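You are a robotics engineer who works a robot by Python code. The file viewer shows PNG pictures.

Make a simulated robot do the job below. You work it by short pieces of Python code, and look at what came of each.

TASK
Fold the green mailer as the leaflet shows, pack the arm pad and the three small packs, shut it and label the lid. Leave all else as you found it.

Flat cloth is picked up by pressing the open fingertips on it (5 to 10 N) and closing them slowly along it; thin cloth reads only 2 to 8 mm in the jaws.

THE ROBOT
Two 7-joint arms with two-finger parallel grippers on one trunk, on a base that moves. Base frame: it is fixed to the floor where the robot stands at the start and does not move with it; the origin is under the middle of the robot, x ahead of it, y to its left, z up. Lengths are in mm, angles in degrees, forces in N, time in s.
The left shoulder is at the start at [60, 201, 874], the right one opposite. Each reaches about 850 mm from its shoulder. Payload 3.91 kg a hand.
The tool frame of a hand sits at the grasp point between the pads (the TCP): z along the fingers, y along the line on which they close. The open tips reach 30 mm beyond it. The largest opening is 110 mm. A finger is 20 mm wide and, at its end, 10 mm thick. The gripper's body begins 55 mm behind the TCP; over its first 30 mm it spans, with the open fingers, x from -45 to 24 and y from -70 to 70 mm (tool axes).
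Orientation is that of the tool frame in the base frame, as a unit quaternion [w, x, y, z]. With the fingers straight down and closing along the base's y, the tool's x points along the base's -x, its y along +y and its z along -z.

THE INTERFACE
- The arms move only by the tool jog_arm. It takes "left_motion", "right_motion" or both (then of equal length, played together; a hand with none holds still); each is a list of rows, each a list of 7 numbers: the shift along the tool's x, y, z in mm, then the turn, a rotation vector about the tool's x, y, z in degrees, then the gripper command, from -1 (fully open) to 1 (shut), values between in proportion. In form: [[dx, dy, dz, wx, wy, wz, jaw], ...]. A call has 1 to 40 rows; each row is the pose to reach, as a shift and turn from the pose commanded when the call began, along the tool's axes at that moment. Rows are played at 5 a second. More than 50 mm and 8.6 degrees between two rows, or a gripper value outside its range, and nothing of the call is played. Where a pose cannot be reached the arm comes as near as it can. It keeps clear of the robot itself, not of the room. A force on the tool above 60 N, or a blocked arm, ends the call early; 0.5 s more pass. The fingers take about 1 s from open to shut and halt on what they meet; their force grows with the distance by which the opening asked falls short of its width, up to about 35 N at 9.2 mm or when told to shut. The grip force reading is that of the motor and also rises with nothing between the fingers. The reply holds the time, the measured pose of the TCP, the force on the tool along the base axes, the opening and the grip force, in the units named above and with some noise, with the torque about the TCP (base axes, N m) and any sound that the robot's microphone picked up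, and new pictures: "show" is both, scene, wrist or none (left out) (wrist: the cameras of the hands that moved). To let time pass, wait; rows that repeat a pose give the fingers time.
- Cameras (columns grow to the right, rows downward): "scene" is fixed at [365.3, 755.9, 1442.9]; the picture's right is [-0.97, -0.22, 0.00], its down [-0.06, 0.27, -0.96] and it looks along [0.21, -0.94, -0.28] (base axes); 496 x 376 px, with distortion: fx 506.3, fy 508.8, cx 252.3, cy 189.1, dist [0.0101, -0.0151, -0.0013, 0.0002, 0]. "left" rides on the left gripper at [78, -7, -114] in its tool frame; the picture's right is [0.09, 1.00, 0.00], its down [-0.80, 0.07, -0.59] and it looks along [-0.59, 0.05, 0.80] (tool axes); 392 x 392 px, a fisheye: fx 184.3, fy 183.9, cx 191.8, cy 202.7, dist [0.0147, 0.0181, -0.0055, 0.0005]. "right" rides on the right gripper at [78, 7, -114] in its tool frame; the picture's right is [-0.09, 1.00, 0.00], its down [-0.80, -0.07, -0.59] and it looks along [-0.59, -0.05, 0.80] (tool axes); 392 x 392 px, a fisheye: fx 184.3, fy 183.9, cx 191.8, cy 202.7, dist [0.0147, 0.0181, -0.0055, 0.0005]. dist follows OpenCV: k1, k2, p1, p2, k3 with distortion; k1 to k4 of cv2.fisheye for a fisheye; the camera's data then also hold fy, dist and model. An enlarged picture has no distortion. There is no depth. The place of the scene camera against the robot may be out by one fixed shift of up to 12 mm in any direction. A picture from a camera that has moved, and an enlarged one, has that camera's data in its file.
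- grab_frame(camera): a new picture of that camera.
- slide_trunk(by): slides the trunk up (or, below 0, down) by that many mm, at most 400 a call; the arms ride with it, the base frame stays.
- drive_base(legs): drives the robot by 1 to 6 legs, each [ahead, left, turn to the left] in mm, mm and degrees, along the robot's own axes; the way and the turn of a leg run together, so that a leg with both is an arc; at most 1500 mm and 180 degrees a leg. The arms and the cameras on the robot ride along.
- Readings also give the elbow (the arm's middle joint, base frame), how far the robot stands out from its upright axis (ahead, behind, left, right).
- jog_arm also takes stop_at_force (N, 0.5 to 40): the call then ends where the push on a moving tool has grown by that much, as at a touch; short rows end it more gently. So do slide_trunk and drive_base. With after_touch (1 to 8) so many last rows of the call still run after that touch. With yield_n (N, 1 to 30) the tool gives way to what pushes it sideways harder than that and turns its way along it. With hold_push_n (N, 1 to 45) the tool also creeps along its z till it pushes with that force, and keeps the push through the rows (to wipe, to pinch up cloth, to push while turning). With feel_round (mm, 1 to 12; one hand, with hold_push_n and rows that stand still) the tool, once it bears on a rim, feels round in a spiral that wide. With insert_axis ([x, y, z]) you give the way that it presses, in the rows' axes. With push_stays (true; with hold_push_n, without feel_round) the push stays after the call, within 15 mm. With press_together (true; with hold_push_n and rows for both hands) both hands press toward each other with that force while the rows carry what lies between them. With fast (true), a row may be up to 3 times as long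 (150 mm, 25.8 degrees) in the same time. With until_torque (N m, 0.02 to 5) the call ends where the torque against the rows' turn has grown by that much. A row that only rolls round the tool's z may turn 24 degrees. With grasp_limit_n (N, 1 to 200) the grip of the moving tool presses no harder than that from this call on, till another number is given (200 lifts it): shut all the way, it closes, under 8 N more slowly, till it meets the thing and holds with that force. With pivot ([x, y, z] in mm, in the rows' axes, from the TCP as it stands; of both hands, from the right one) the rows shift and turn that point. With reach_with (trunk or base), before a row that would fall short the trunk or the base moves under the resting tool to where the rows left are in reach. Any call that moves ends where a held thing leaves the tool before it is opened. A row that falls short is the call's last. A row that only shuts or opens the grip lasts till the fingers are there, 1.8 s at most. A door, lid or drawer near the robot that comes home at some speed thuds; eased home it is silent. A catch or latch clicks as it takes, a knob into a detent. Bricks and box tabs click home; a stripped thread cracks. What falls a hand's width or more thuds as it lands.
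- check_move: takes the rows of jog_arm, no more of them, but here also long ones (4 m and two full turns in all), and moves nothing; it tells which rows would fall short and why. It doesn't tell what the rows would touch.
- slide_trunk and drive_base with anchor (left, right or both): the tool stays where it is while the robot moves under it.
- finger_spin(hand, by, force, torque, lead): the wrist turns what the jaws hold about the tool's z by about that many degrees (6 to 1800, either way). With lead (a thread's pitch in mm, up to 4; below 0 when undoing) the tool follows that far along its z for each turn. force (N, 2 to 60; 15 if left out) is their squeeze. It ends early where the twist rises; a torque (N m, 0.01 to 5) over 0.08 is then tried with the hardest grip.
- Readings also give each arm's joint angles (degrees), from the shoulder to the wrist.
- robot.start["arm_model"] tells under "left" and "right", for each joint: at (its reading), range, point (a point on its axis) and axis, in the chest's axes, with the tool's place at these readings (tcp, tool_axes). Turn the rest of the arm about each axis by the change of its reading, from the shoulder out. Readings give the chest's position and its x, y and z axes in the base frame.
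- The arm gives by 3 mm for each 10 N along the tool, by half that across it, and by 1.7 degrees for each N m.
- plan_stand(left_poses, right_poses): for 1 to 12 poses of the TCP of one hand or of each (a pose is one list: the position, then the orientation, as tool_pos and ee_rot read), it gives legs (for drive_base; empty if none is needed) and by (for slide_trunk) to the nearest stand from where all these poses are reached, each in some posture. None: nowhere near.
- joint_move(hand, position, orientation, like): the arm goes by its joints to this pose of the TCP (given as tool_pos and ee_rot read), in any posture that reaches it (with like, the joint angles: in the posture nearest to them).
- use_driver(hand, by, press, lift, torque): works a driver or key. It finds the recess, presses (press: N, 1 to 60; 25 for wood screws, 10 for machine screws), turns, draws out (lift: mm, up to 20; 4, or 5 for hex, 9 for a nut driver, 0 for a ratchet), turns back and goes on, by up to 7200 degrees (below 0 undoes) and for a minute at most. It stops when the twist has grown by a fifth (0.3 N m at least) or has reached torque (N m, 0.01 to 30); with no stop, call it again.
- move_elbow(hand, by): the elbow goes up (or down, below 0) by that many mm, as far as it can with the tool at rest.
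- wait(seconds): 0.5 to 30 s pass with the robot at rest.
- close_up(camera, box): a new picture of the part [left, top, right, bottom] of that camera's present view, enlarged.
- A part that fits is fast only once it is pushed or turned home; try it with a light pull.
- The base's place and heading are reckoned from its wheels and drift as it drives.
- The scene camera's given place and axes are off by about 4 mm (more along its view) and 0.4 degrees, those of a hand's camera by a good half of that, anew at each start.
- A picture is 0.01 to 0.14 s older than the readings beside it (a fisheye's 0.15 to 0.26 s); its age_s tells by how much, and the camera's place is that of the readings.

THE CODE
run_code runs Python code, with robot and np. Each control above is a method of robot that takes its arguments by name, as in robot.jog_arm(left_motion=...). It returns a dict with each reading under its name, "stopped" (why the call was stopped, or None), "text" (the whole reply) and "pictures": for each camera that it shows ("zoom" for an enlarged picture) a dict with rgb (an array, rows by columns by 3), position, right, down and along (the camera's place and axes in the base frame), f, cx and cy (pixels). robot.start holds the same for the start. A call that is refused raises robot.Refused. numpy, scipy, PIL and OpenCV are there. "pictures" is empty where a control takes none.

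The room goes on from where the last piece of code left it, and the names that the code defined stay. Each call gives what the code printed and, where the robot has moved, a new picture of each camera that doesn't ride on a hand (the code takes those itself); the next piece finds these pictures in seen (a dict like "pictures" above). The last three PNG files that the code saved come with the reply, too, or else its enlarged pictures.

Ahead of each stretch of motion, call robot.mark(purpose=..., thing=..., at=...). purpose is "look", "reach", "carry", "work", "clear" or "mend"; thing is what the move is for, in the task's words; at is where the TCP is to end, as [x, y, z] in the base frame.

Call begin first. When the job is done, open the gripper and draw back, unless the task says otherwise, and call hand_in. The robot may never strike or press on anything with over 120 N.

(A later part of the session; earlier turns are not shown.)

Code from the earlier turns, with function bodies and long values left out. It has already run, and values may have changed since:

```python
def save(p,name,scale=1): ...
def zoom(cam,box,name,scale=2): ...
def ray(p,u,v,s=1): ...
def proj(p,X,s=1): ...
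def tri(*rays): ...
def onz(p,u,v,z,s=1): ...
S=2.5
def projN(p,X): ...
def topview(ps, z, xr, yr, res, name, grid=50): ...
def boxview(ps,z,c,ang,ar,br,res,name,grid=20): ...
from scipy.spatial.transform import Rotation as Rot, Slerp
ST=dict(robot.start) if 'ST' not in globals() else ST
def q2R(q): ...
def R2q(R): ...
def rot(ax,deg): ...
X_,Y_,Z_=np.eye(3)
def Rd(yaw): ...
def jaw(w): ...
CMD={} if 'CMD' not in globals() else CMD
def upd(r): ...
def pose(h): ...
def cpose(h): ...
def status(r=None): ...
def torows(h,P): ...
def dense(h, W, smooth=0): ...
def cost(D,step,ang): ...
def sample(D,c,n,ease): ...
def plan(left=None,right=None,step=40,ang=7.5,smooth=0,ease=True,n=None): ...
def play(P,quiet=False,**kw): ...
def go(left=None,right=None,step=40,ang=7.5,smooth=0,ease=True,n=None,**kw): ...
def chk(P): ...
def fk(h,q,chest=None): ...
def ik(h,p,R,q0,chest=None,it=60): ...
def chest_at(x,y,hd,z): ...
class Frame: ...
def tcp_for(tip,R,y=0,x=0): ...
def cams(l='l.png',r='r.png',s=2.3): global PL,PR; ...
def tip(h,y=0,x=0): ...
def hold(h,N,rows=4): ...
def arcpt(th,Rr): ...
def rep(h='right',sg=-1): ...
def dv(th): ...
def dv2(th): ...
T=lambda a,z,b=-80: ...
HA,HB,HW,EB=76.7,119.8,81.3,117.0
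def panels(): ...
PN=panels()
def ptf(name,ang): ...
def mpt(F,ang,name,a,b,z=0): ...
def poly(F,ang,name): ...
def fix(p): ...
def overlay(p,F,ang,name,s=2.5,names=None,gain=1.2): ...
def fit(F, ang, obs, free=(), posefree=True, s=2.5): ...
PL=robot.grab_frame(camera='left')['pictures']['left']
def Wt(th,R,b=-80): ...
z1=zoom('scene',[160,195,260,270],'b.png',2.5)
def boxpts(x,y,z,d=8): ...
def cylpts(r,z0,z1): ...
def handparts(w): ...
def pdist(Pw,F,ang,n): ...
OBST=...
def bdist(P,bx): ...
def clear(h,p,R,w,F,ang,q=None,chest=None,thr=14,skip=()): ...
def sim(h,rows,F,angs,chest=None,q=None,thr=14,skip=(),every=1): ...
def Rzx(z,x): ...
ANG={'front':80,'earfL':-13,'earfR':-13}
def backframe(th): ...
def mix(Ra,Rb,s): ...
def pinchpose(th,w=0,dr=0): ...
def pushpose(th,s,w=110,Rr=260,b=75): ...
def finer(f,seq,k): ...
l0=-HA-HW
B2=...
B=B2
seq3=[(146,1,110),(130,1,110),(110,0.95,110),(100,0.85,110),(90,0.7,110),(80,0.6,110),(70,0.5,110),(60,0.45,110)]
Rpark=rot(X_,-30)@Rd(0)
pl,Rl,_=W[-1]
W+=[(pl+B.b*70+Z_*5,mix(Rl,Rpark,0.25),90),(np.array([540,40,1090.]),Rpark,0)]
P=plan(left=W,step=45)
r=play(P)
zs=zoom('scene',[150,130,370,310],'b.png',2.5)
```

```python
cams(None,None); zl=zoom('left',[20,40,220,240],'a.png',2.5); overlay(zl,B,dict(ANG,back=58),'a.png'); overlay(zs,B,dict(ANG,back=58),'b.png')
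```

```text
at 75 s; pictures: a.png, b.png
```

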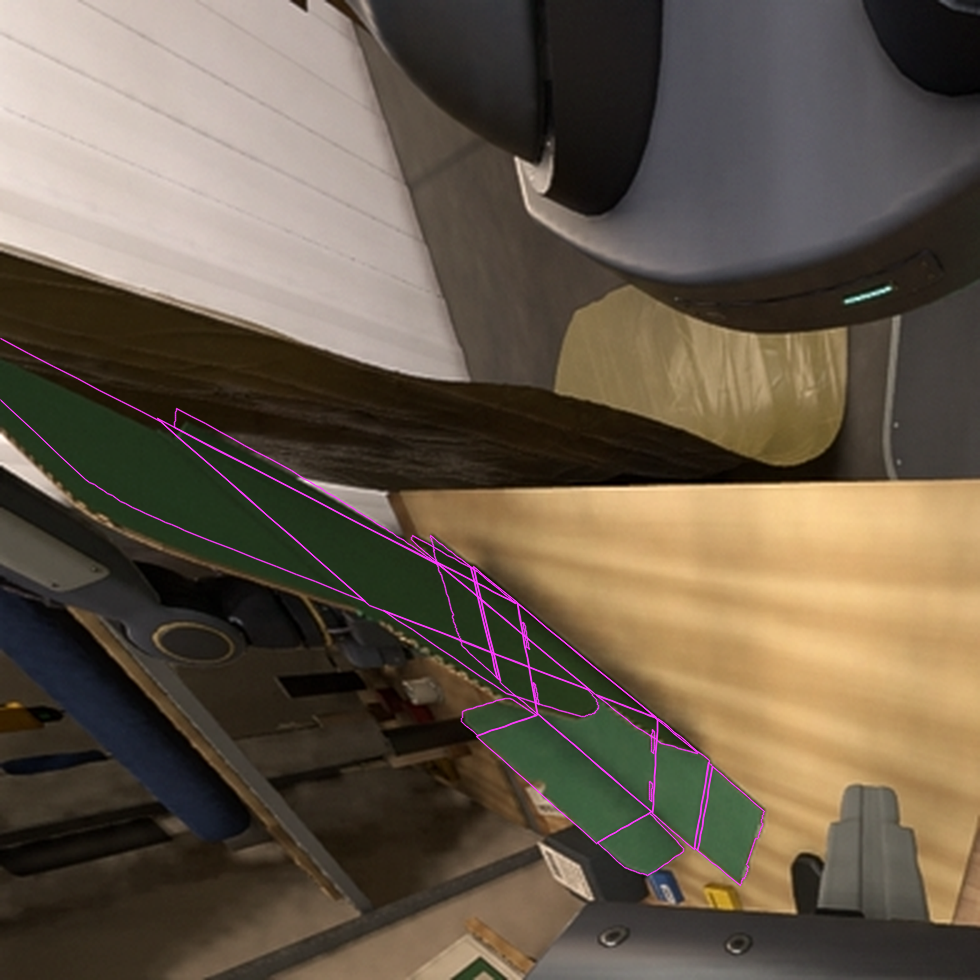

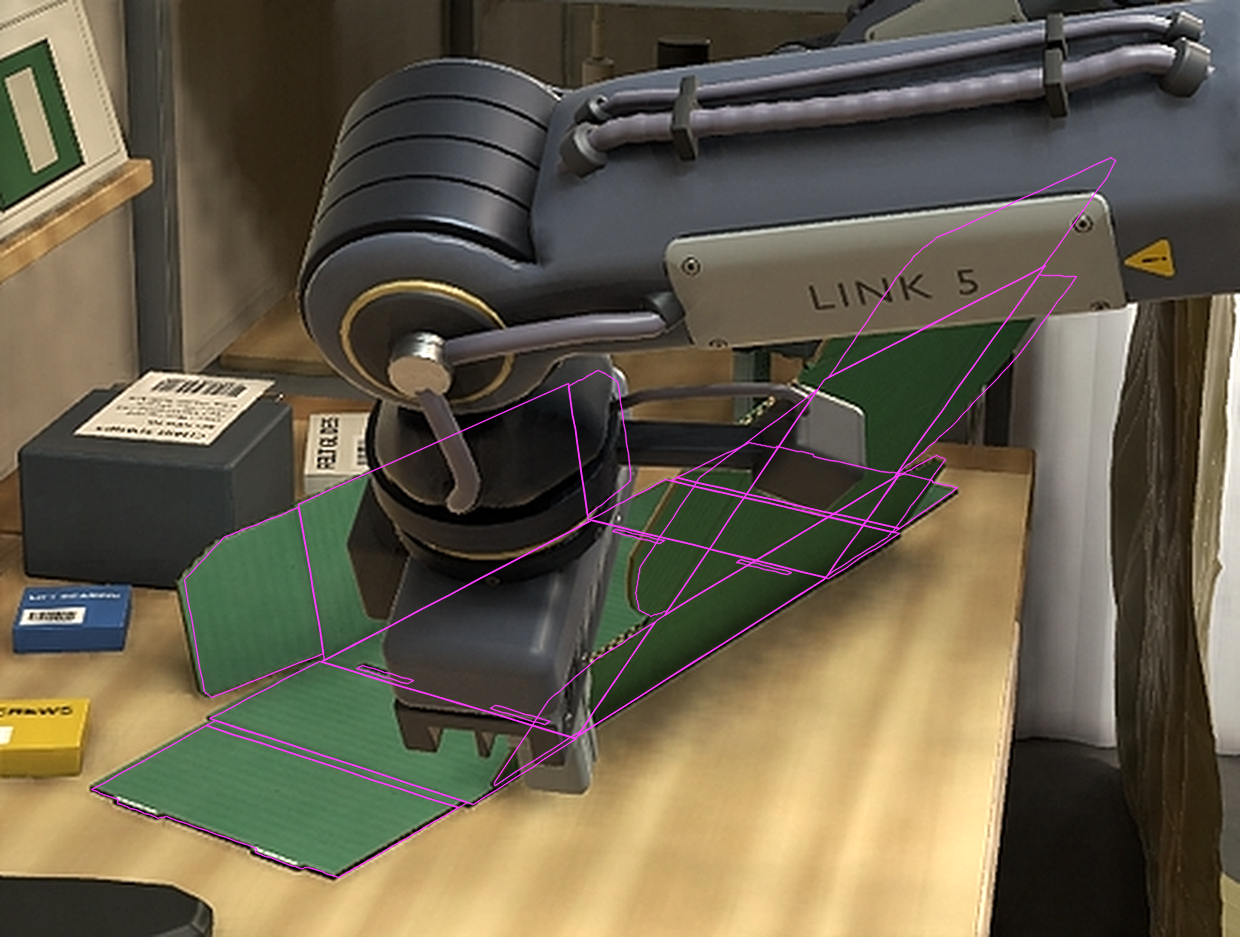

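```python
ANG.update(back=58,lid=3.5)
RG=Rd(B.ang+90)
pr,Rr=cpose('right')
g=B(HA+0.5,80,8+30)
W=[(pr+Z_*60-B.a*0,RG,70),(B(50,-200,140),RG,60),(B(84,20,135),RG,56),(B(84,80,125),RG,56),(B(83,80,38),RG,56)]
P=plan(right=W,smooth=40); print(len(P['right'])); chk(P)
q=sim('right',P['right'],B,ANG,every=2)
D=np.array([-120,-27,0.]); ch3=chest_at(20,-230,0,1023)
def turnframe(s):
    cy=np.interp(s,[0,0.15,0.45,0.7,1],[-510,-490,-395,-320,-232]); cx=np.interp(s,[0,0.45,1],[531,528,535])
    return Frame((cx,cy),B.ang+s*(-180-B.ang),894.6)
ITEMS=np.array([(722,-120),(732,-162),(760,-170),(837,-258),(862,-325),(868,-392),(838,-476),(808,-645)])
for s in np.linspace(0,1,9):
    F=turnframe(s); p=F(HA,80,40); R=Rd(F.ang+90); q,e,pts=ik('right',p,R,q,ch3,100)
    dm=min(pdist(np.c_[ITEMS,np.full(len(ITEMS),895.)],F,ANG,n).min() for n in PN)
    print(round(s,2),p,q.round(),round(e),'items',round(dm),clear('right',p,R,3,F,dict(ANG,front=90),q,ch3,25,skip=('front','base','table')))
```

```text
14
every row is in reach
0 [ 564. -722.  946.] q [ 30  25  -7  80 -15  64 -99]  el [ 323. -577. 1287.] ['cam/rack:7']
2 [ 595. -704. 1011.] q [ 25  25  -6  70 -15  76 -96]  el [ 327. -565. 1293.] []
4 [ 645. -652. 1034.] q [ 17  29  -4  63 -17  81 -88]  el [ 354. -551. 1286.] []
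6 [ 684. -585. 1032.] q [  9  33  -3  61 -18  82 -79]  el [ 380. -530. 1280.] []
8 [ 723. -518. 1030.] q [  3  39  -2  55 -19  84 -71]  el [ 413. -503. 1266.] ['upper/tuck:4']
10 [ 754. -451. 1013.] q [ -3  47  -2  50 -19  85 -65]  el [ 444. -471. 1247.] ['upper/tuck:-17']
12 [ 758. -439.  948.] q [ -2  50  -2  56 -19  75 -63]  el [ 457. -470. 1232.] ['upper/tuck:-31']
13 [ 758. -439.  933.] q [ -2  51  -2  57 -19  73 -62]  el [ 460. -471. 1228.] ['f+/base:8', 'f+/table:10', 'f-/table:10', 'body/front:12', 'upper/tuck:-35']
0.0 [ 631.7 -463.7  934.6] [ -2.  50.  -2.  59. -19.  73. -62.] 0 items 107 ['body/earfL:19', 'upper/tuck:-30']
0.12 [ 640.6 -483.9  934.6] [ -2.  51.  -6.  55. -16.  74. -46.] 0 items 88 ['body/earfL:19', 'upper/tuck:1']
0.25 [ 636.4 -486.9  934.6] [ -3.  50. -10.  57. -13.  73. -28.] 0 items 53 ['body/earfL:19']
0.38 [ 619.6 -481.9  934.6] [ -6.  48. -14.  63. -10.  70.  -9.] 0 items 34 ['body/earfL:19']
0.5 [ 592.9 -470.3  934.6] [-11.  44. -19.  71.  -8.  66.  11.] 0 items 32 ['body/earfL:19']
0.62 [ 560.1 -449.2  934.6] [-18.  40. -24.  81.  -6.  61.  32.] 0 items 43 ['body/earfL:19']
0.75 [ 523.8 -415.9  934.6] [-27.  37. -29.  90.  -3.  57.  55.] 0 items 68 ['body/earfL:19']
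0.88 [ 488.4 -369.9  934.6] [-38.  36. -34.  97.  -0.  54.  79.] 0 items 121 ['body/earfL:19']
1.0 [ 458.3 -312.   934.6] [-49.  38. -38. 101.   4.  53. 104.] 0 items 91 ['body/earfL:19']
at 75 s; pictures: scene
```

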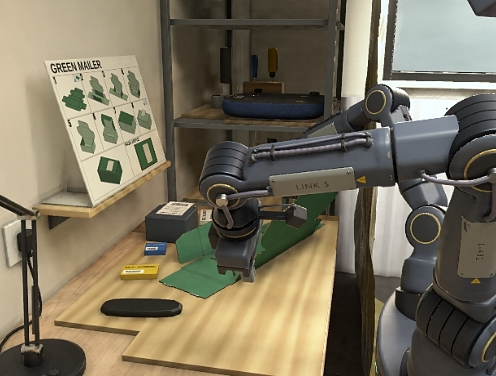

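```python
cp=np.array(ST['chest position']); chU=chest_at(cp[0],cp[1],0,cp[2]+112)
q=sim('right',P['right'],B,ANG,chU,every=3,thr=40,skip=('table','base','rack','front','earfL','earfR','outL','outR','inR','spineR'))
ch3=chest_at(20,-230,0,cp[2]+112)
for s in np.linspace(0,1,9):
    F=turnframe(s); p=F(HA,80,40); R=Rd(F.ang+90); q,e,pts=ik('right',p,R,q,ch3,100)
    print(round(s,2),p,q.round(),round(e),clear('right',p,R,3,F,dict(ANG,front=90),q,ch3,40,skip=('front','base','table','earfL','outL')))
```

```text
0 [ 564. -722.  946.] q [ 34  36  -8  84 -15  49 -99]  el [ 363. -601. 1357.] ['fore/sheet:14', 'upper/sheet:14']
3 [ 622. -683. 1029.] q [ 24  33  -7  75 -15  63 -92]  el [ 368. -572. 1376.] []
6 [ 684. -585. 1032.] q [ 12  39  -6  72 -17  65 -78]  el [ 406. -536. 1369.] []
9 [ 741. -483. 1027.] q [  2  48  -5  63 -17  69 -67]  el [ 450. -489. 1346.] []
12 [ 758. -439.  948.] q [  0  58  -5  61 -18  61 -63]  el [ 486. -467. 1304.] ['body/stand:40', 'upper/tuck:29']
13 [ 758. -439.  933.] q [  1  59  -5  61 -18  59 -63]  el [ 490. -467. 1296.] ['body/stand:31', 'upper/tuck:24']
0.0 [ 631.7 -463.7  934.6] [  0.  58.  -6.  63. -18.  59. -62.] 0 ['upper/tuck:28']
0.12 [ 640.6 -483.9  934.6] [  1.  60.  -9.  60. -14.  60. -47.] 0 ['upper/tuck:36']
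0.25 [ 636.4 -486.9  934.6] [ -1.  59. -13.  61. -10.  59. -30.] 0 []
0.38 [ 619.6 -481.9  934.6] [ -4.  57. -18.  67.  -6.  56. -11.] 0 []
0.5 [ 592.9 -470.3  934.6] [ -9.  54. -23.  75.  -2.  51.   8.] 0 []
0.62 [ 560.1 -449.2  934.6] [-16.  52. -28.  85.   3.  46.  27.] 0 []
0.75 [ 523.8 -415.9  934.6] [-25.  51. -33.  94.   8.  41.  46.] 0 []
0.88 [ 488.4 -369.9  934.6] [-35.  52. -38. 101.  15.  38.  67.] 0 []
1.0 [ 458.3 -312.   934.6] [-47.  55. -42. 105.  23.  38.  88.] 0 []
at 75 s; pictures: none, as the robot has not moved
```

```python
robot.mark(purpose='reach',thing='front wall, to turn the mailer',at=[float(x) for x in g])
r=upd(robot.slide_trunk(by=112)); CMD.clear(); status(r); print(ST['chest position'])
W=[(B(50,-190,138),RG,62),(B(84,20,135),RG,56),(B(85,80,128),RG,56)]
P=plan(right=W,smooth=40); c=chk(P)
if 'every row' in c['text']: r=play(P)
cams(None,None); overlay(PR,B,ANG,'a.png'); zr=zoom('right',[90,90,310,230],'b.png',2.5); overlay(zr,B,ANG,'b.png')
```

```text
t 77.3 stopped: None []
l [ 540.4   35.9 1199.4] z [0.001, -0.499, -0.867] F [0.2, 0.0, 0.4] T [0.02, -0.02, 0.02] w 0.0 27.6 q [50.0, 8.0, 47.0, 95.0, 4.0, 80.0, -4.0] el [229.0, 150.0, 1434.0]
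r [ 563.6 -720.2 1027.1] z [0.0, 0.0, -1.0] F [-1.0, -0.6, -0.9] T [0.01, -0.02, -0.01] w 79.4 0.0 q [31.0, 27.0, -7.0, 82.0, -15.0, 60.0, -100.0] el [333.0, -582.0, 1393.0]
[141.5, -205.2, 1133.3]
every row is in reach
t 80.5 stopped: None []
l [ 540.6   36.2 1199.9] z [0.004, -0.499, -0.867] F [1.2, 0.4, 0.1] T [-0.01, 0.0, 0.01] w 0.0 26.8 q [50.0, 8.0, 47.0, 95.0, 4.0, 80.0, -4.0] el [230.0, 145.0, 1436.0]
r [ 759.3 -439.4 1024. ] z [0.003, -0.001, -1.0] F [-0.4, 1.2, -0.6] T [-0.01, -0.01, 0.03] w 56.7 0.1 q [-2.0, 52.0, -4.0, 59.0, -18.0, 70.0, -63.0] el [465.0, -469.0, 1335.0]
at 81 s; pictures: scene, a.png, b.png
```

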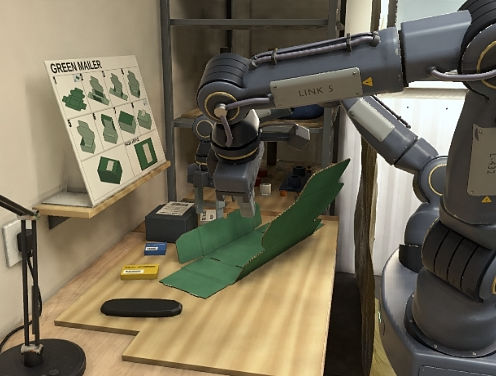

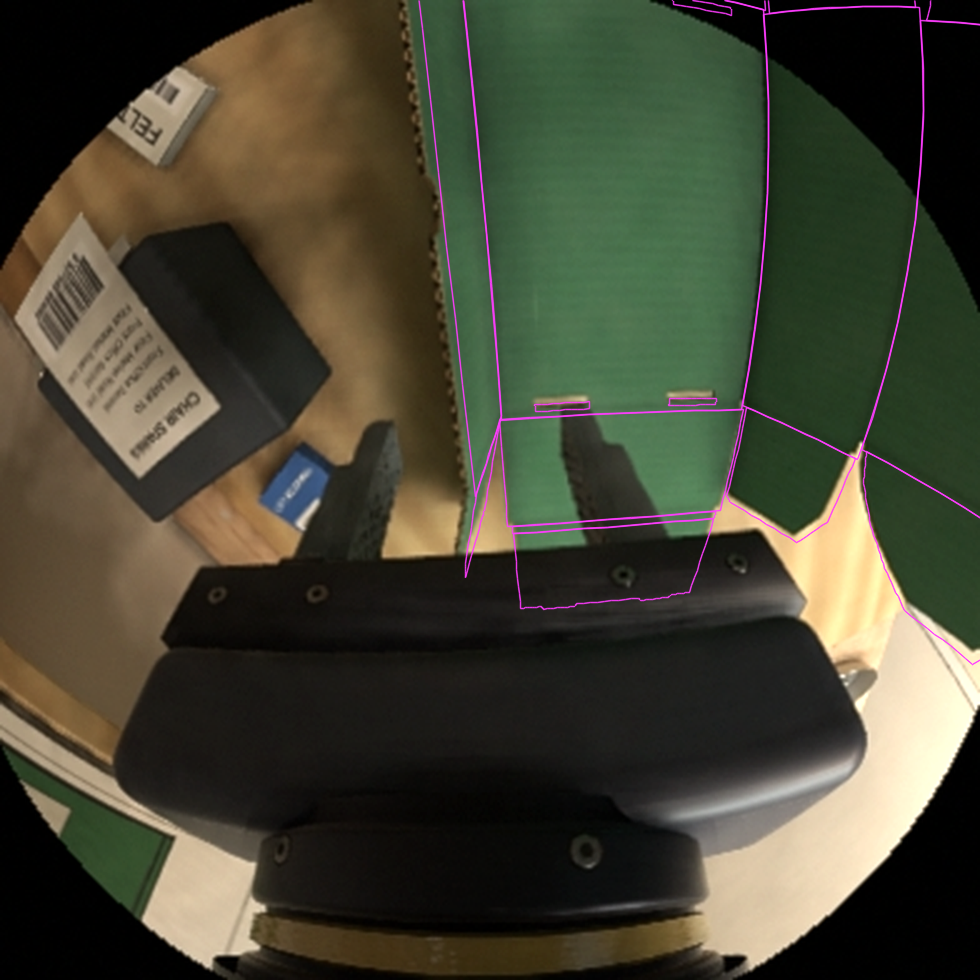

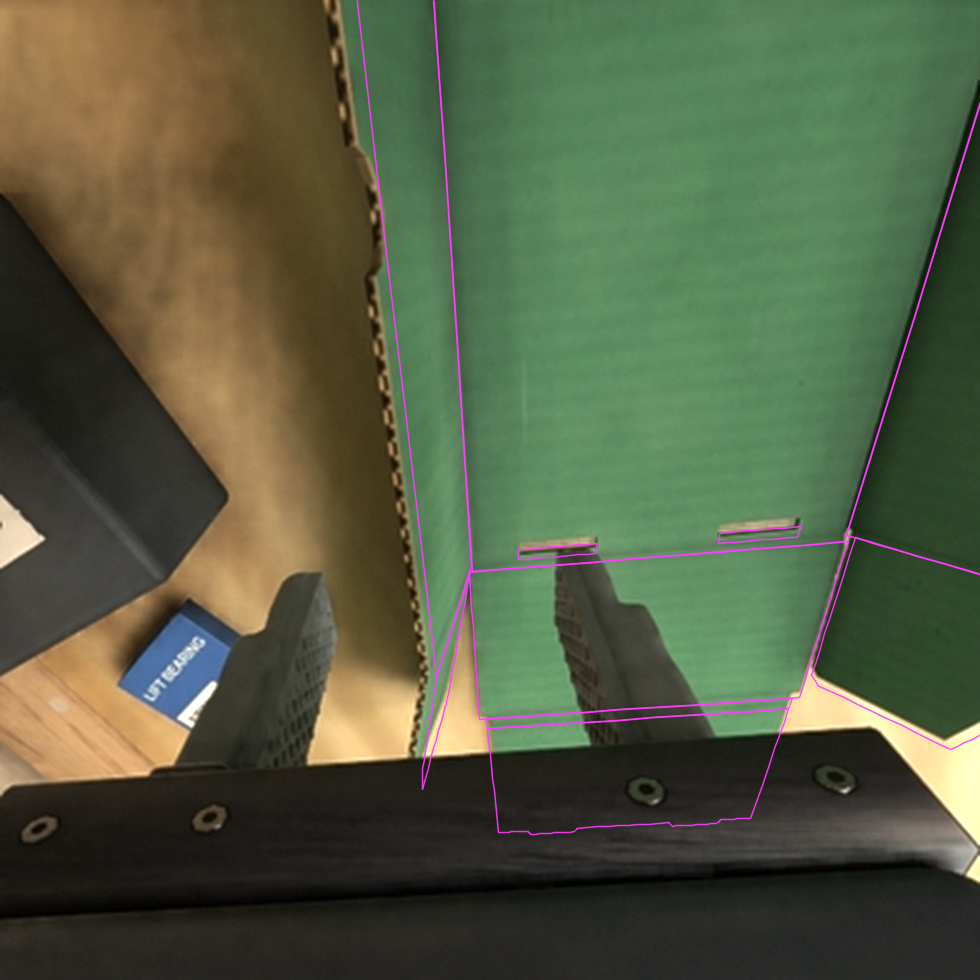

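```python
B,ANG=fit(B,ANG,[(zr,558,544,'base',41,113.7),(zr,758,525,'base',-41,113.7),(zr,375,275,'front',HA+HW,11),(zr,350,147,'front',HA+HW,-11),(zr,944,738,'earbL',-HA-64,188.5)],free=('front','back'))
RG=Rd(B.ang+90)
P=plan(right=[(B(84,80,60),RG,50),(B(HA+2,80,38),RG,44)],step=30); P['right']+=[(B(HA+1,80,38),RG,0)]
r=play(P); r=play({'right':[(B(HA+1,80,38),RG,0)]})
cams(None,None); overlay(PR,B,dict(ANG,front=90),'a.png')
```

```text
fit [ 653.3 -488.7  894.6] -19.92 {'front': 80.0, 'back': 65.3} res [1.3 1.3 0.6 0.6 2.2]
t 82.3 stopped: None []
l [ 540.6   36.3 1199.8] z [0.004, -0.499, -0.867] F [-0.2, 0.3, 0.9] T [-0.01, -0.02, 0.01] w 0.0 26.5 q [50.0, 8.0, 47.0, 95.0, 4.0, 80.0, -4.0] el [230.0, 145.0, 1436.0]
r [ 751.7 -440.   934.6] z [-0.002, 0.003, -1.0] F [0.3, 0.3, 1.7] T [0.01, 0.08, -0.06] w 2.6 35.3 q [1.0, 58.0, -4.0, 64.0, -19.0, 59.0, -63.0] el [484.0, -474.0, 1303.0]
t 82.6 stopped: None ['left_mean force: [-0.18, -0.44, -0.4]', 'right_mean force: [-0.69, 0.61, 0.86]']
l [ 540.6   36.3 1199.8] z [0.004, -0.499, -0.867] F [0.1, 0.3, 0.3] T [0.03, 0.01, 0.01] w 0.0 27.4 q [50.0, 8.0, 47.0, 95.0, 4.0, 80.0, -4.0] el [230.0, 145.0, 1436.0]
r [ 751.7 -440.   934.6] z [-0.002, 0.003, -1.0] F [-0.7, -0.2, 1.2] T [0.03, 0.05, -0.04] w 2.6 35.0 q [1.0, 58.0, -4.0, 64.0, -19.0, 59.0, -63.0] el [484.0, -474.0, 1303.0]
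at 83 s; pictures: scene, a.png
```

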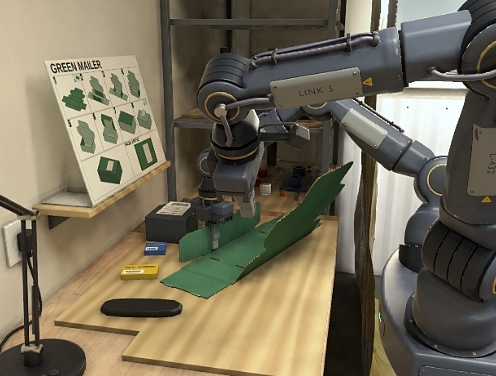

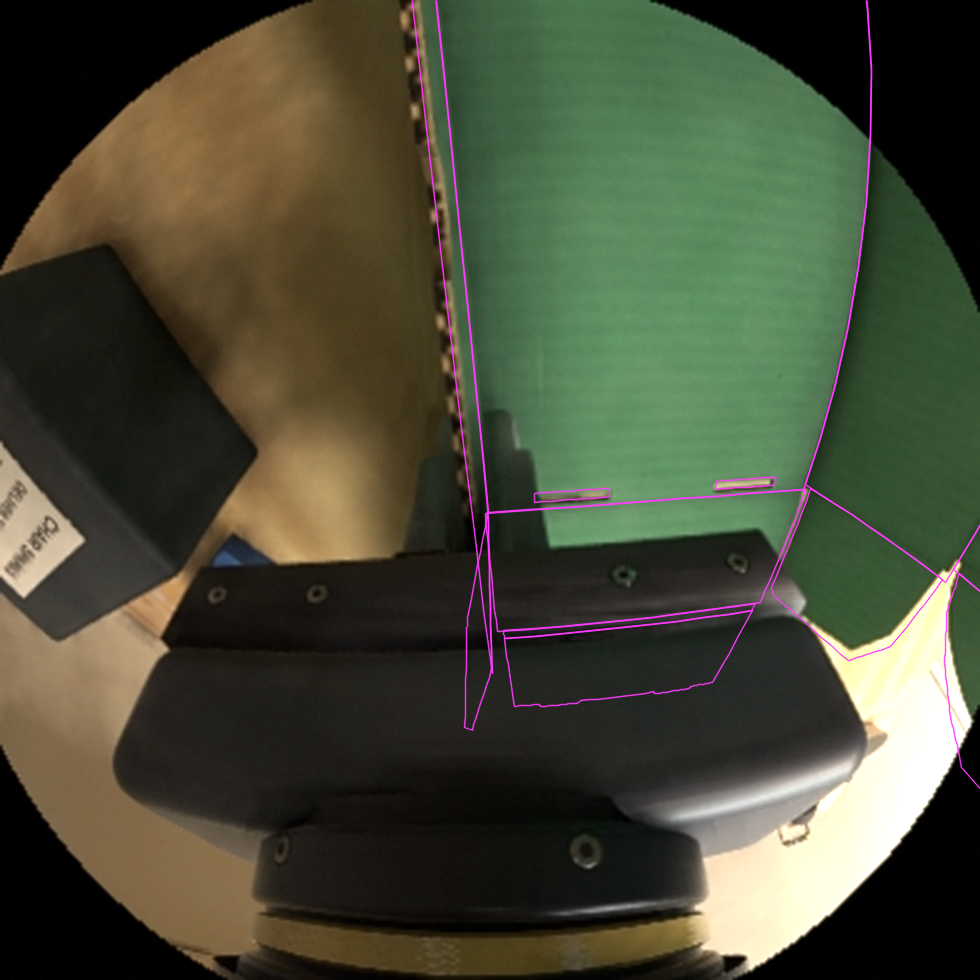

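```python
zs=zoom('scene',[240,90,440,290],'b.png',2.5); overlay(zs,B,dict(ANG,front=90,back=58),'b.png'); overlay(PL,B,dict(ANG,front=90,back=58),'a.png')
```

```text
at 83 s; pictures: b.png, a.png
```

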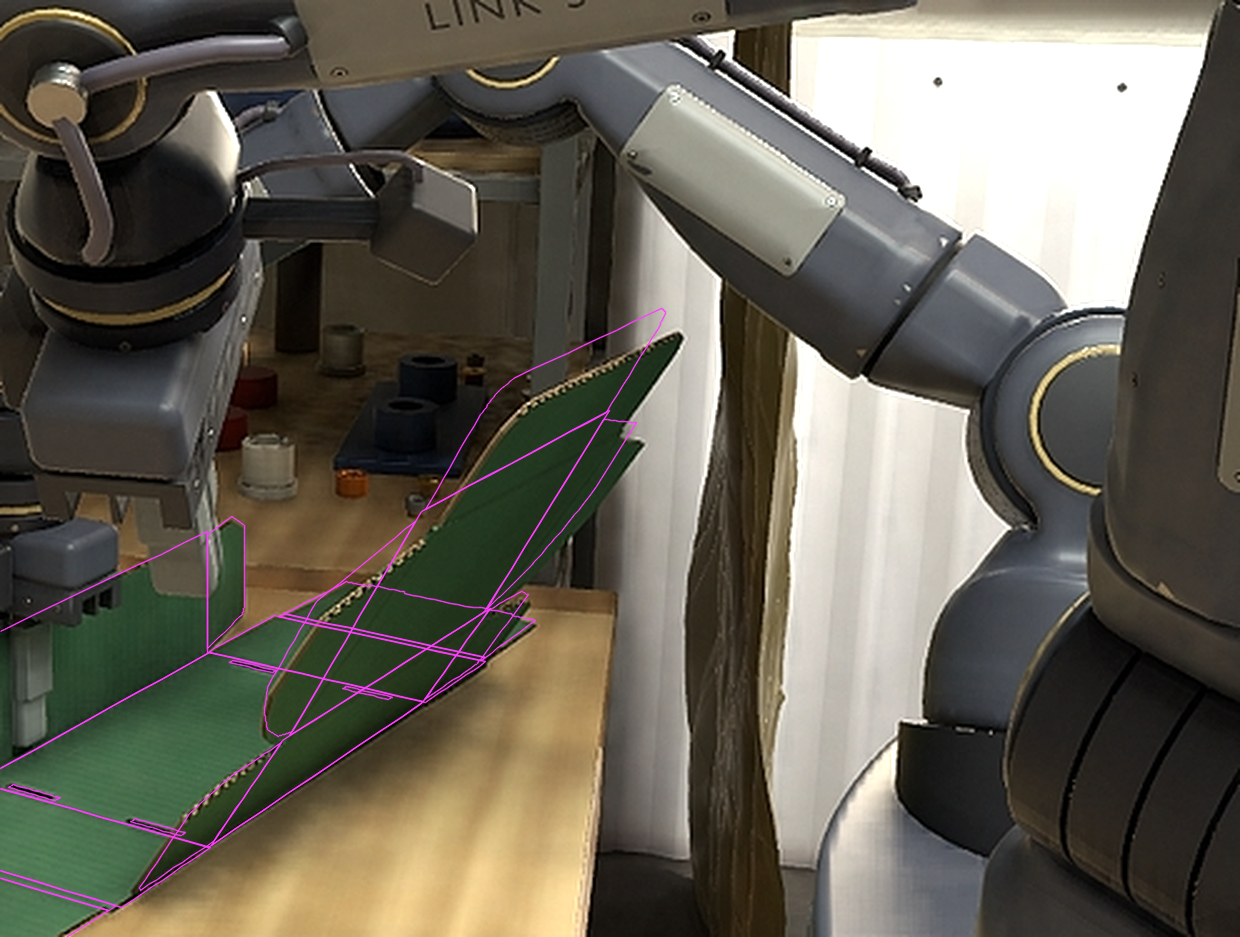

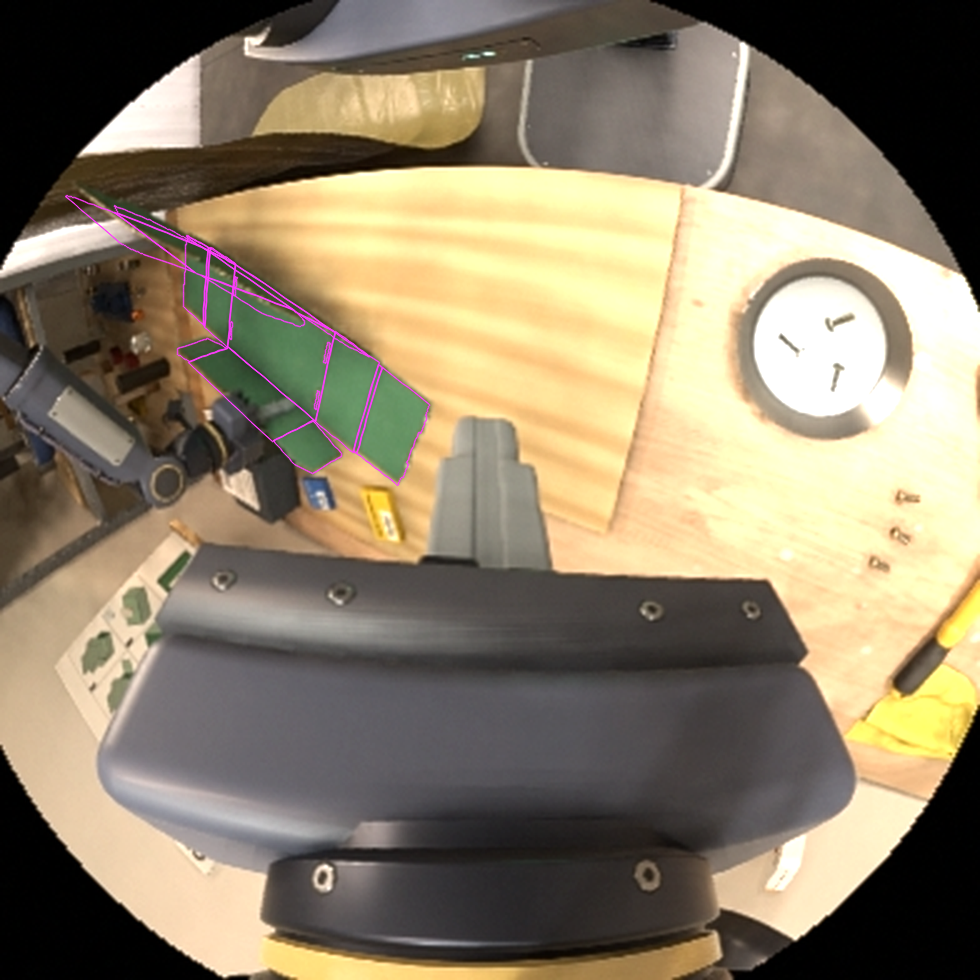

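```python
ANG.update(back=56.5,lid=1)
robot.mark(purpose='carry',thing='green mailer',at=[458.,-312.,934.])
p0,R0_=pose('right'); Brel=(R0_.T@(B.c-p0)); 
r=upd(robot.drive_base(legs=[[-120,-27,0]])); CMD.clear(); status(r); print(ST['robot x, y, heading'])
p1,R1=pose('right'); c1=p1+R1@Brel; print(c1)
B=Frame(c1[:2],B.ang,894.6); a0=B.ang
def turnframe(s):
    cy=np.interp(s,[0,0.15,0.45,0.7,1],[c1[1],-490,-395,-320,-232]); cx=np.interp(s,[0,0.45,1],[c1[0],528,535])
    return Frame((cx,cy),a0+s*(-180-a0),894.6)
W=[(turnframe(s)(HA+1,80,41 if s<0.97 else 39.5),Rd(turnframe(s).ang+90),0) for s in np.linspace(0,1,25)[1:]]
P=plan(right=W,smooth=20); print(len(P['right'])); c=chk(P)
if 'every row' in c['text'] and not r['stopped']:
    r=play(P); B=turnframe(1)
cams(None,None); overlay(PR,B,dict(ANG,front=90),'a.png'); overlay(PL,B,dict(ANG,front=90),'b.png')
```

```text
t 84.0 stopped: None []
l [ 421.     9.8 1199.9] z [0.002, -0.499, -0.867] F [0.7, -0.4, -0.3] T [-0.01, 0.06, -0.01] w 0.0 27.4 q [50.0, 8.0, 47.0, 95.0, 4.0, 80.0, -4.0] el [111.0, 118.0, 1436.0]
r [ 630.9 -467.   934.2] z [-0.005, 0.004, -1.0] F [0.5, 0.2, 1.0] T [-0.19, 0.12, 0.06] w 2.6 34.7 q [1.0, 58.0, -4.0, 63.0, -19.0, 59.0, -64.0] el [364.0, -499.0, 1300.0]
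[13.4, -232.3, -0.3]
[ 532.4 -515.7  894.5]
23
every row is in reach
t 87.1 stopped: stopped in row 14 (right hand): the arm was blocked (hand on something outside); the commanded pose is now the measured one ['stops so far: 1', 'stopped in row 14 (right hand): the arm was blocked (hand on something outside); the commanded pose is now the measured one']
l [ 416.9    7.6 1202.5] z [-0.001, -0.499, -0.867] F [0.1, 0.6, -0.2] T [-0.02, -0.02, 0.01] w 0.0 27.2 q [51.0, 8.0, 47.0, 95.0, 4.0, 80.0, -4.0] el [109.0, 116.0, 1436.0]
r [ 607.  -459.6  948.8] z [0.121, -0.029, -0.992] F [4.3, -2.2, 0.8] T [-0.31, -0.12, 2.08] w 29.5 34.6 q [-9.0, 51.0, -17.0, 78.0, -12.0, 45.0, -11.0] el [339.0, -469.0, 1346.0]
at 87 s; pictures: scene, a.png, b.png
```

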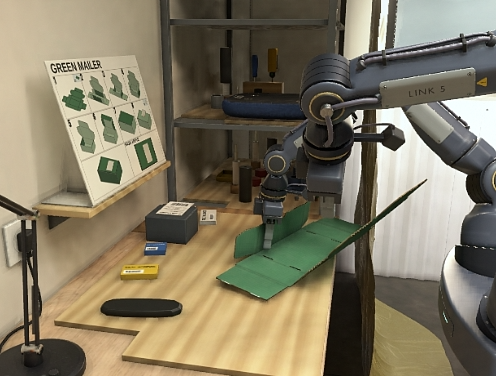

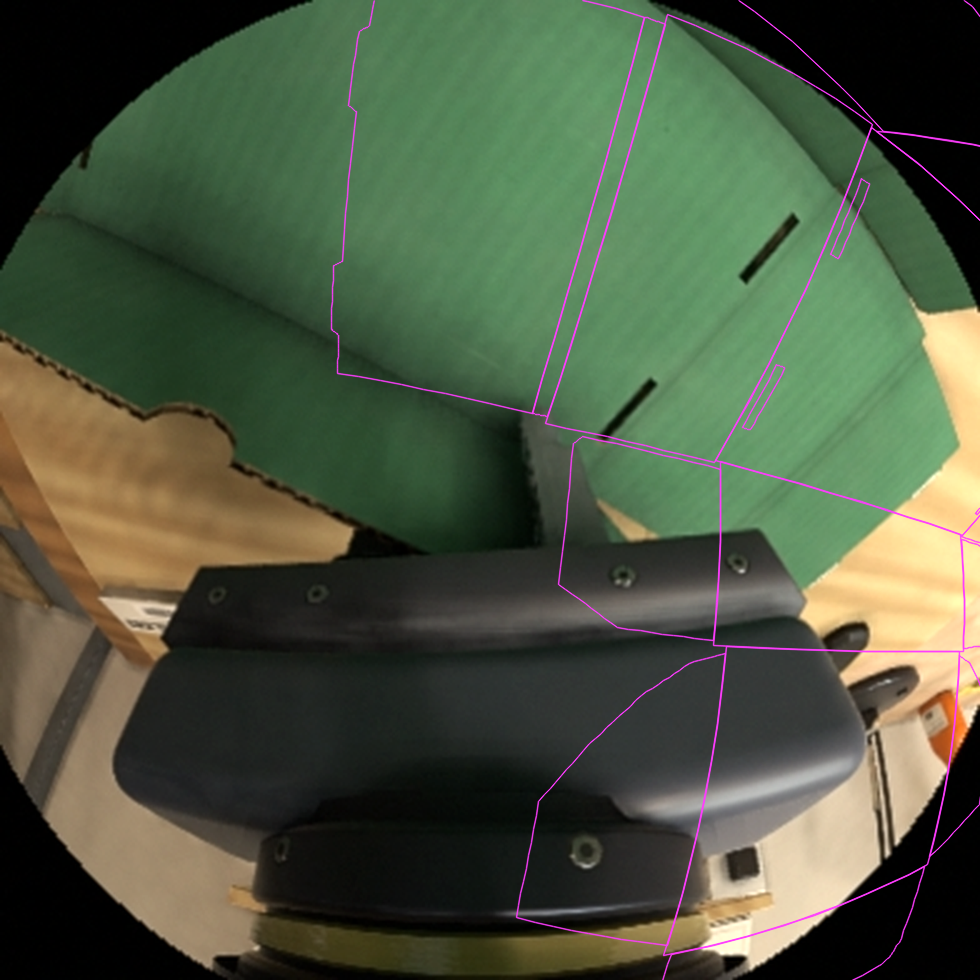

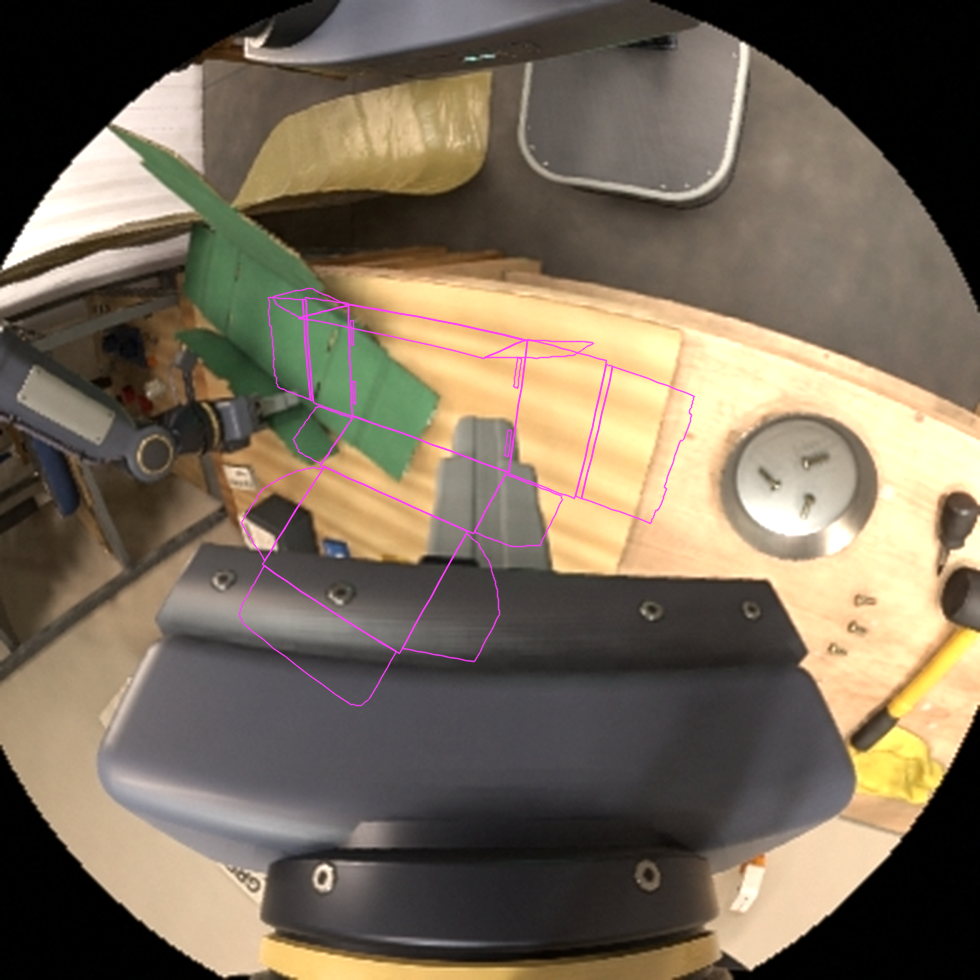

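```python
print(r['text'][-900:])
zs=zoom('scene',[200,160,440,320],'a.png',2.5); zl=zoom('left',[35,40,195,200],'b.png',2.5); zl2=zoom('left',[55,75,125,145],'c.png',2.5)
```

```text
, -0.02, 0.01]
left_width: 0.0
left_finger_force: 27.2
left_joint angles: [50.6, 7.8, 47.2, 95.1, 4.2, 80.0, -4.4]
left_elbow: [108.9, 116.2, 1436.5]
right_tool_pos: [607.0, -459.6, 948.8]
right_ee_rot: [0.058, -0.14, 0.988, -0.023]
right_force: [4.3, -2.2, 0.8]
right_torque: [-0.31, -0.12, 2.08]
right_width: 29.5
right_finger_force: 34.6
right_joint angles: [-8.7, 51.2, -16.6, 78.1, -12.3, 44.6, -10.6]
right_elbow: [338.6, -469.1, 1345.7]
right joints allow a turn about the tool's z of: [220.0, -190.0]
trunk travel left (down, up): [-579.0, 11.0]
robot x, y, heading: [12.9, -232.4, -0.4]
stands out: [631.0, 287.0, 412.0, 290.0]
chest position: [18.1, -232.6, 1135.1]
chest axes: [[1.0, -0.0049, -0.0017], [0.0049, 1.0, 0.0002], [0.0017, -0.0002, 1.0]]
stops so far: 1
stopped in row 14 (right hand): the arm was blocked (hand on something outside); the commanded pose is now the measured one
at 87 s; pictures: a.png, b.png, c.png
```

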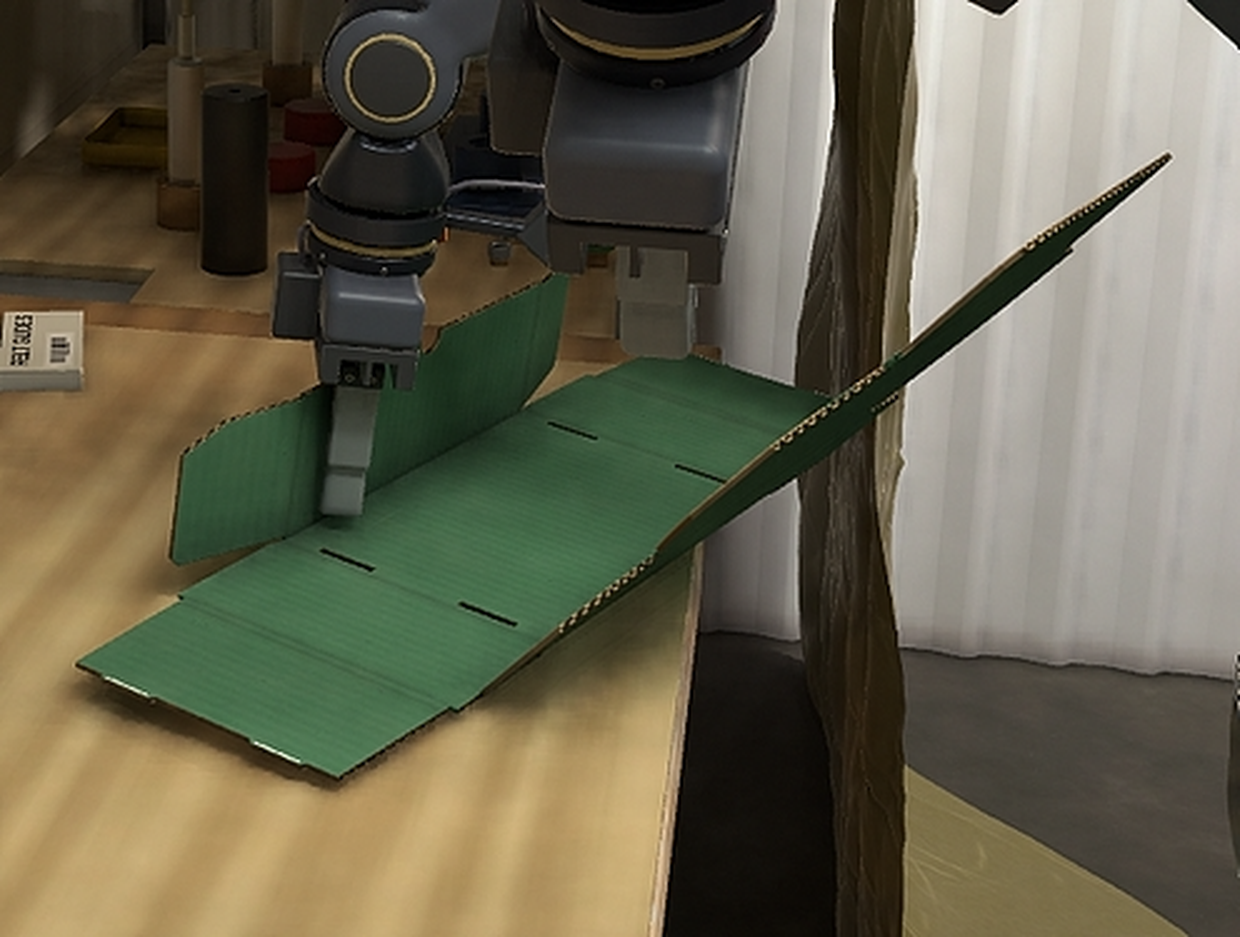

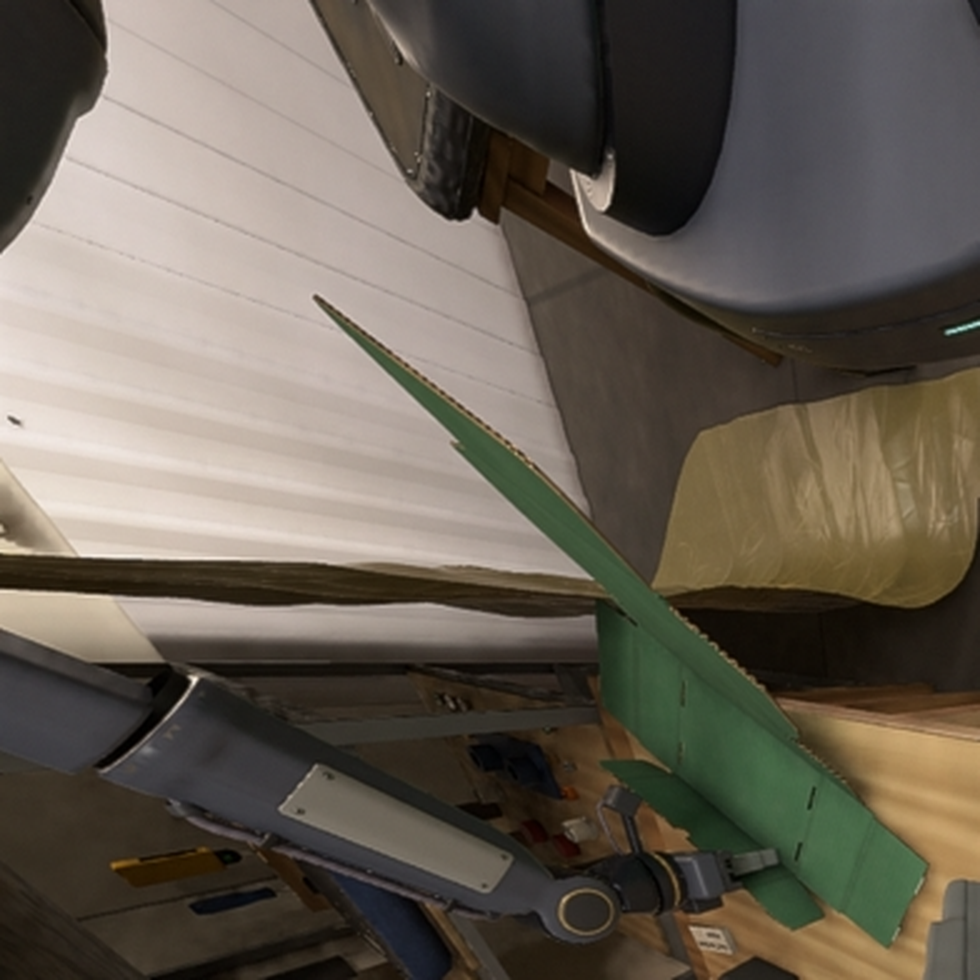

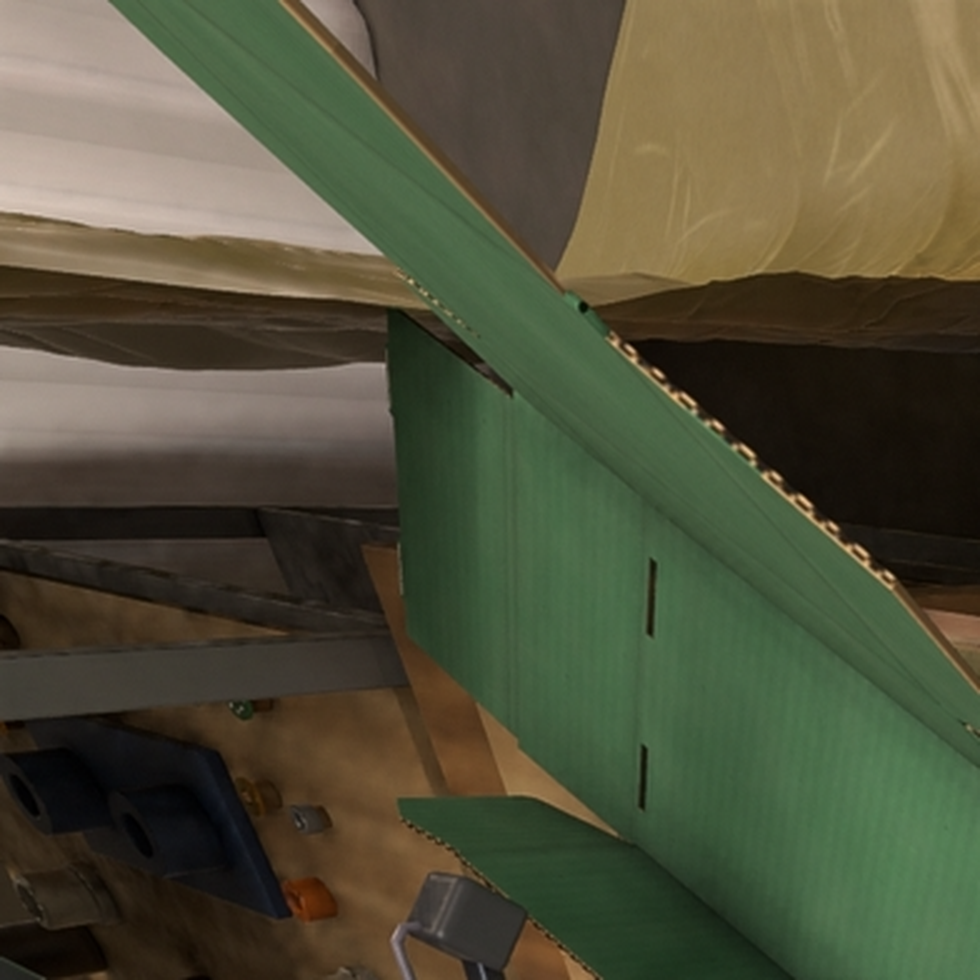

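```python
def T2(p1,u1,v1,p2,u2,v2):
    X,e=tri(ray(fix(p1),u1,v1,S),ray(fix(p2),u2,v2,S)); print(X,e); return X
A1=T2(zs,77,663,zl,893,945); A2=T2(zs,338,776,zl,928,863)
A3=T2(zs,348,560,zl,798,851); A4=T2(zs,488,613,zl,811,798); A5=T2(zs,572,431,zl2,643,776); A6=T2(zs,700,473,zl2,652,598)
A7=T2(zs,1170,155,zl,315,296)
M=np.array([(71.5,286,0),(-71.5,286,0),(41,113.7,0),(-41,113.7,0),(41,-113.7,0),(-41,-113.7,0)],float); Xs=np.array([A1,A2,A3,A4,A5,A6])
Rk,_=Rot.align_vectors(Xs-Xs.mean(0),M-M.mean(0)); ck=Xs.mean(0)-Rk.apply(M.mean(0)); print(ck,Rk.as_euler('ZYX',degrees=True))
print('corner',ck+Rk.apply([-71.5,-286,0])); p,R=pose('right'); print('TCP in blank',Rk.inv().apply(p-ck),'tips',Rk.inv().apply(tip('right')-ck), Rk.inv().apply(R.T))
```

```text
[ 683.8 -251.5  910.6] [6. 6.]
[ 558.1 -208.2  896.3] [3.1 3.1]
[ 596.1 -411.2  903.6] [1.3 1.3]
[ 522.  -382.8  896.1] [1.1 1.1]
[ 511.3 -624.9  899.5] [0.5 0.5]
[ 437.1 -597.2  891.4] [0.1 0.1]
[ 219.  -502.5 1112.2] [1.8 1.8]
[ 517.3 -501.6  897.8] [-21.1  -5.9   1.1]
corner [ 348.7 -743.1  884.9]
TCP in blank [73.5 72.3 42.3] tips [74.1 72.2 12.3] [[-0.8 -0.6 -0. ]
 [-0.6  0.8 -0. ]
 [ 0.  -0.  -1. ]]
at 87 s; pictures: none, as the robot has not moved
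```

```python
def panelclear(F,ang,thr=30):
    out={}
    for n in PN:
        V=poly(F,ang,n); pts=np.concatenate([np.linspace(V[i],V[(i+1)%len(V)],8) for i in range(len(V))])
        for k,bx in OBST.items():
            if k=='table': continue
            d=bdist(pts,bx).min()
            if d<thr: out[k]=min(out.get(k,1e9),round(d))
    return out
OBST.update(pad=((720,900),(-172,-80),(892,922)),yellow=((835,930),(-325,-238),(892,915)),blue=((865,935),(-455,-385),(892,915)),white=((806,880),(-740,-635),(892,915)),robot=((-200,205),(-480,20),(700,1000)))
def turnframe(s):
    cy=np.interp(s,[0,0.55,0.8,1],[-402,-402,-330,-232]); cx=np.interp(s,[0,0.6,1],[518,518,535])
    return Frame((cx,cy),-21.1+s*(-180+21.1),894.6)
for F in [Frame((526,-480),-21.1,894.6),Frame((520,-440),-21.1,894.6)]+[turnframe(s) for s in np.linspace(0,1,14)]:
    print(F.c[:2],round(F.ang),panelclear(F,dict(ANG,front=90),45))
```

```text
[ 526. -480.] -21 {'sheet': -9}
[ 520. -440.] -21 {'pad': 41, 'sheet': -8}
[ 518. -402.] -21 {'pad': 32, 'sheet': 21}
[ 518. -402.] -33 {'pad': 14, 'sheet': 24}
[ 518. -402.] -46 {'pad': 17, 'sheet': 22}
[ 518. -402.] -58 {'pad': 17, 'yellow': 37, 'robot': 36}
[ 518. -402.] -70 {'yellow': 35, 'robot': 20}
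[ 518. -402.] -82 {'yellow': 36, 'robot': 19}
[ 518. -402.] -94 {'stand': 34, 'yellow': 38, 'robot': 21}
[ 518. -402.] -107 {'stand': 38, 'robot': 19}
[ 518.7 -383.2] -119 {'stand': 37, 'robot': 29}
[ 521.9 -361. ] -131 {}
[ 525.2 -338.9] -143 {}
[ 528.5 -307.4] -156 {}
[ 531.7 -269.7] -168 {}
[ 535. -232.] -180 {}
at 87 s; pictures: none, as the robot has not moved
```

```python
robot.mark(purpose='mend',thing='green mailer caught on the hanging sheet',at=[float(x) for x in Frame((520,-402),-21.1,894.6)(HA+1,72,43)])
p,R=pose('right'); CMD.pop('right',None)
Ra=Rk.as_matrix()@Rd(90)
def gp(cx,cy,ang,z=43): 
    F=Frame((cx,cy),ang,894.6); return (F(HA+1,72,z),Rd(ang+90),0)
P=plan(right=[(p+[6,0,0],Ra,0),gp(533,-492,-21.1,46)],step=25); r=play(P)
cams(None,None); overlay(PR,Frame((533,-492),-21.1,897.6),dict(ANG,front=90),'a.png')
```

```text
t 89.7 stopped: None ['stops so far: 1']
l [ 419.7   10.3 1201. ] z [0.002, -0.499, -0.867] F [-0.2, 0.7, -0.6] T [0.03, -0.03, -0.03] w 0.0 27.0 q [50.0, 8.0, 47.0, 95.0, 4.0, 80.0, -4.0] el [110.0, 122.0, 1438.0]
r [ 632.  -451.8  938. ] z [-0.013, 0.02, -1.0] F [-0.2, -0.3, 0.8] T [0.06, -0.05, 0.0] w 2.6 34.6 q [1.0, 58.0, -2.0, 62.0, -20.0, 61.0, -56.0] el [365.0, -496.0, 1298.0]
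at 90 s; pictures: scene, a.png
```

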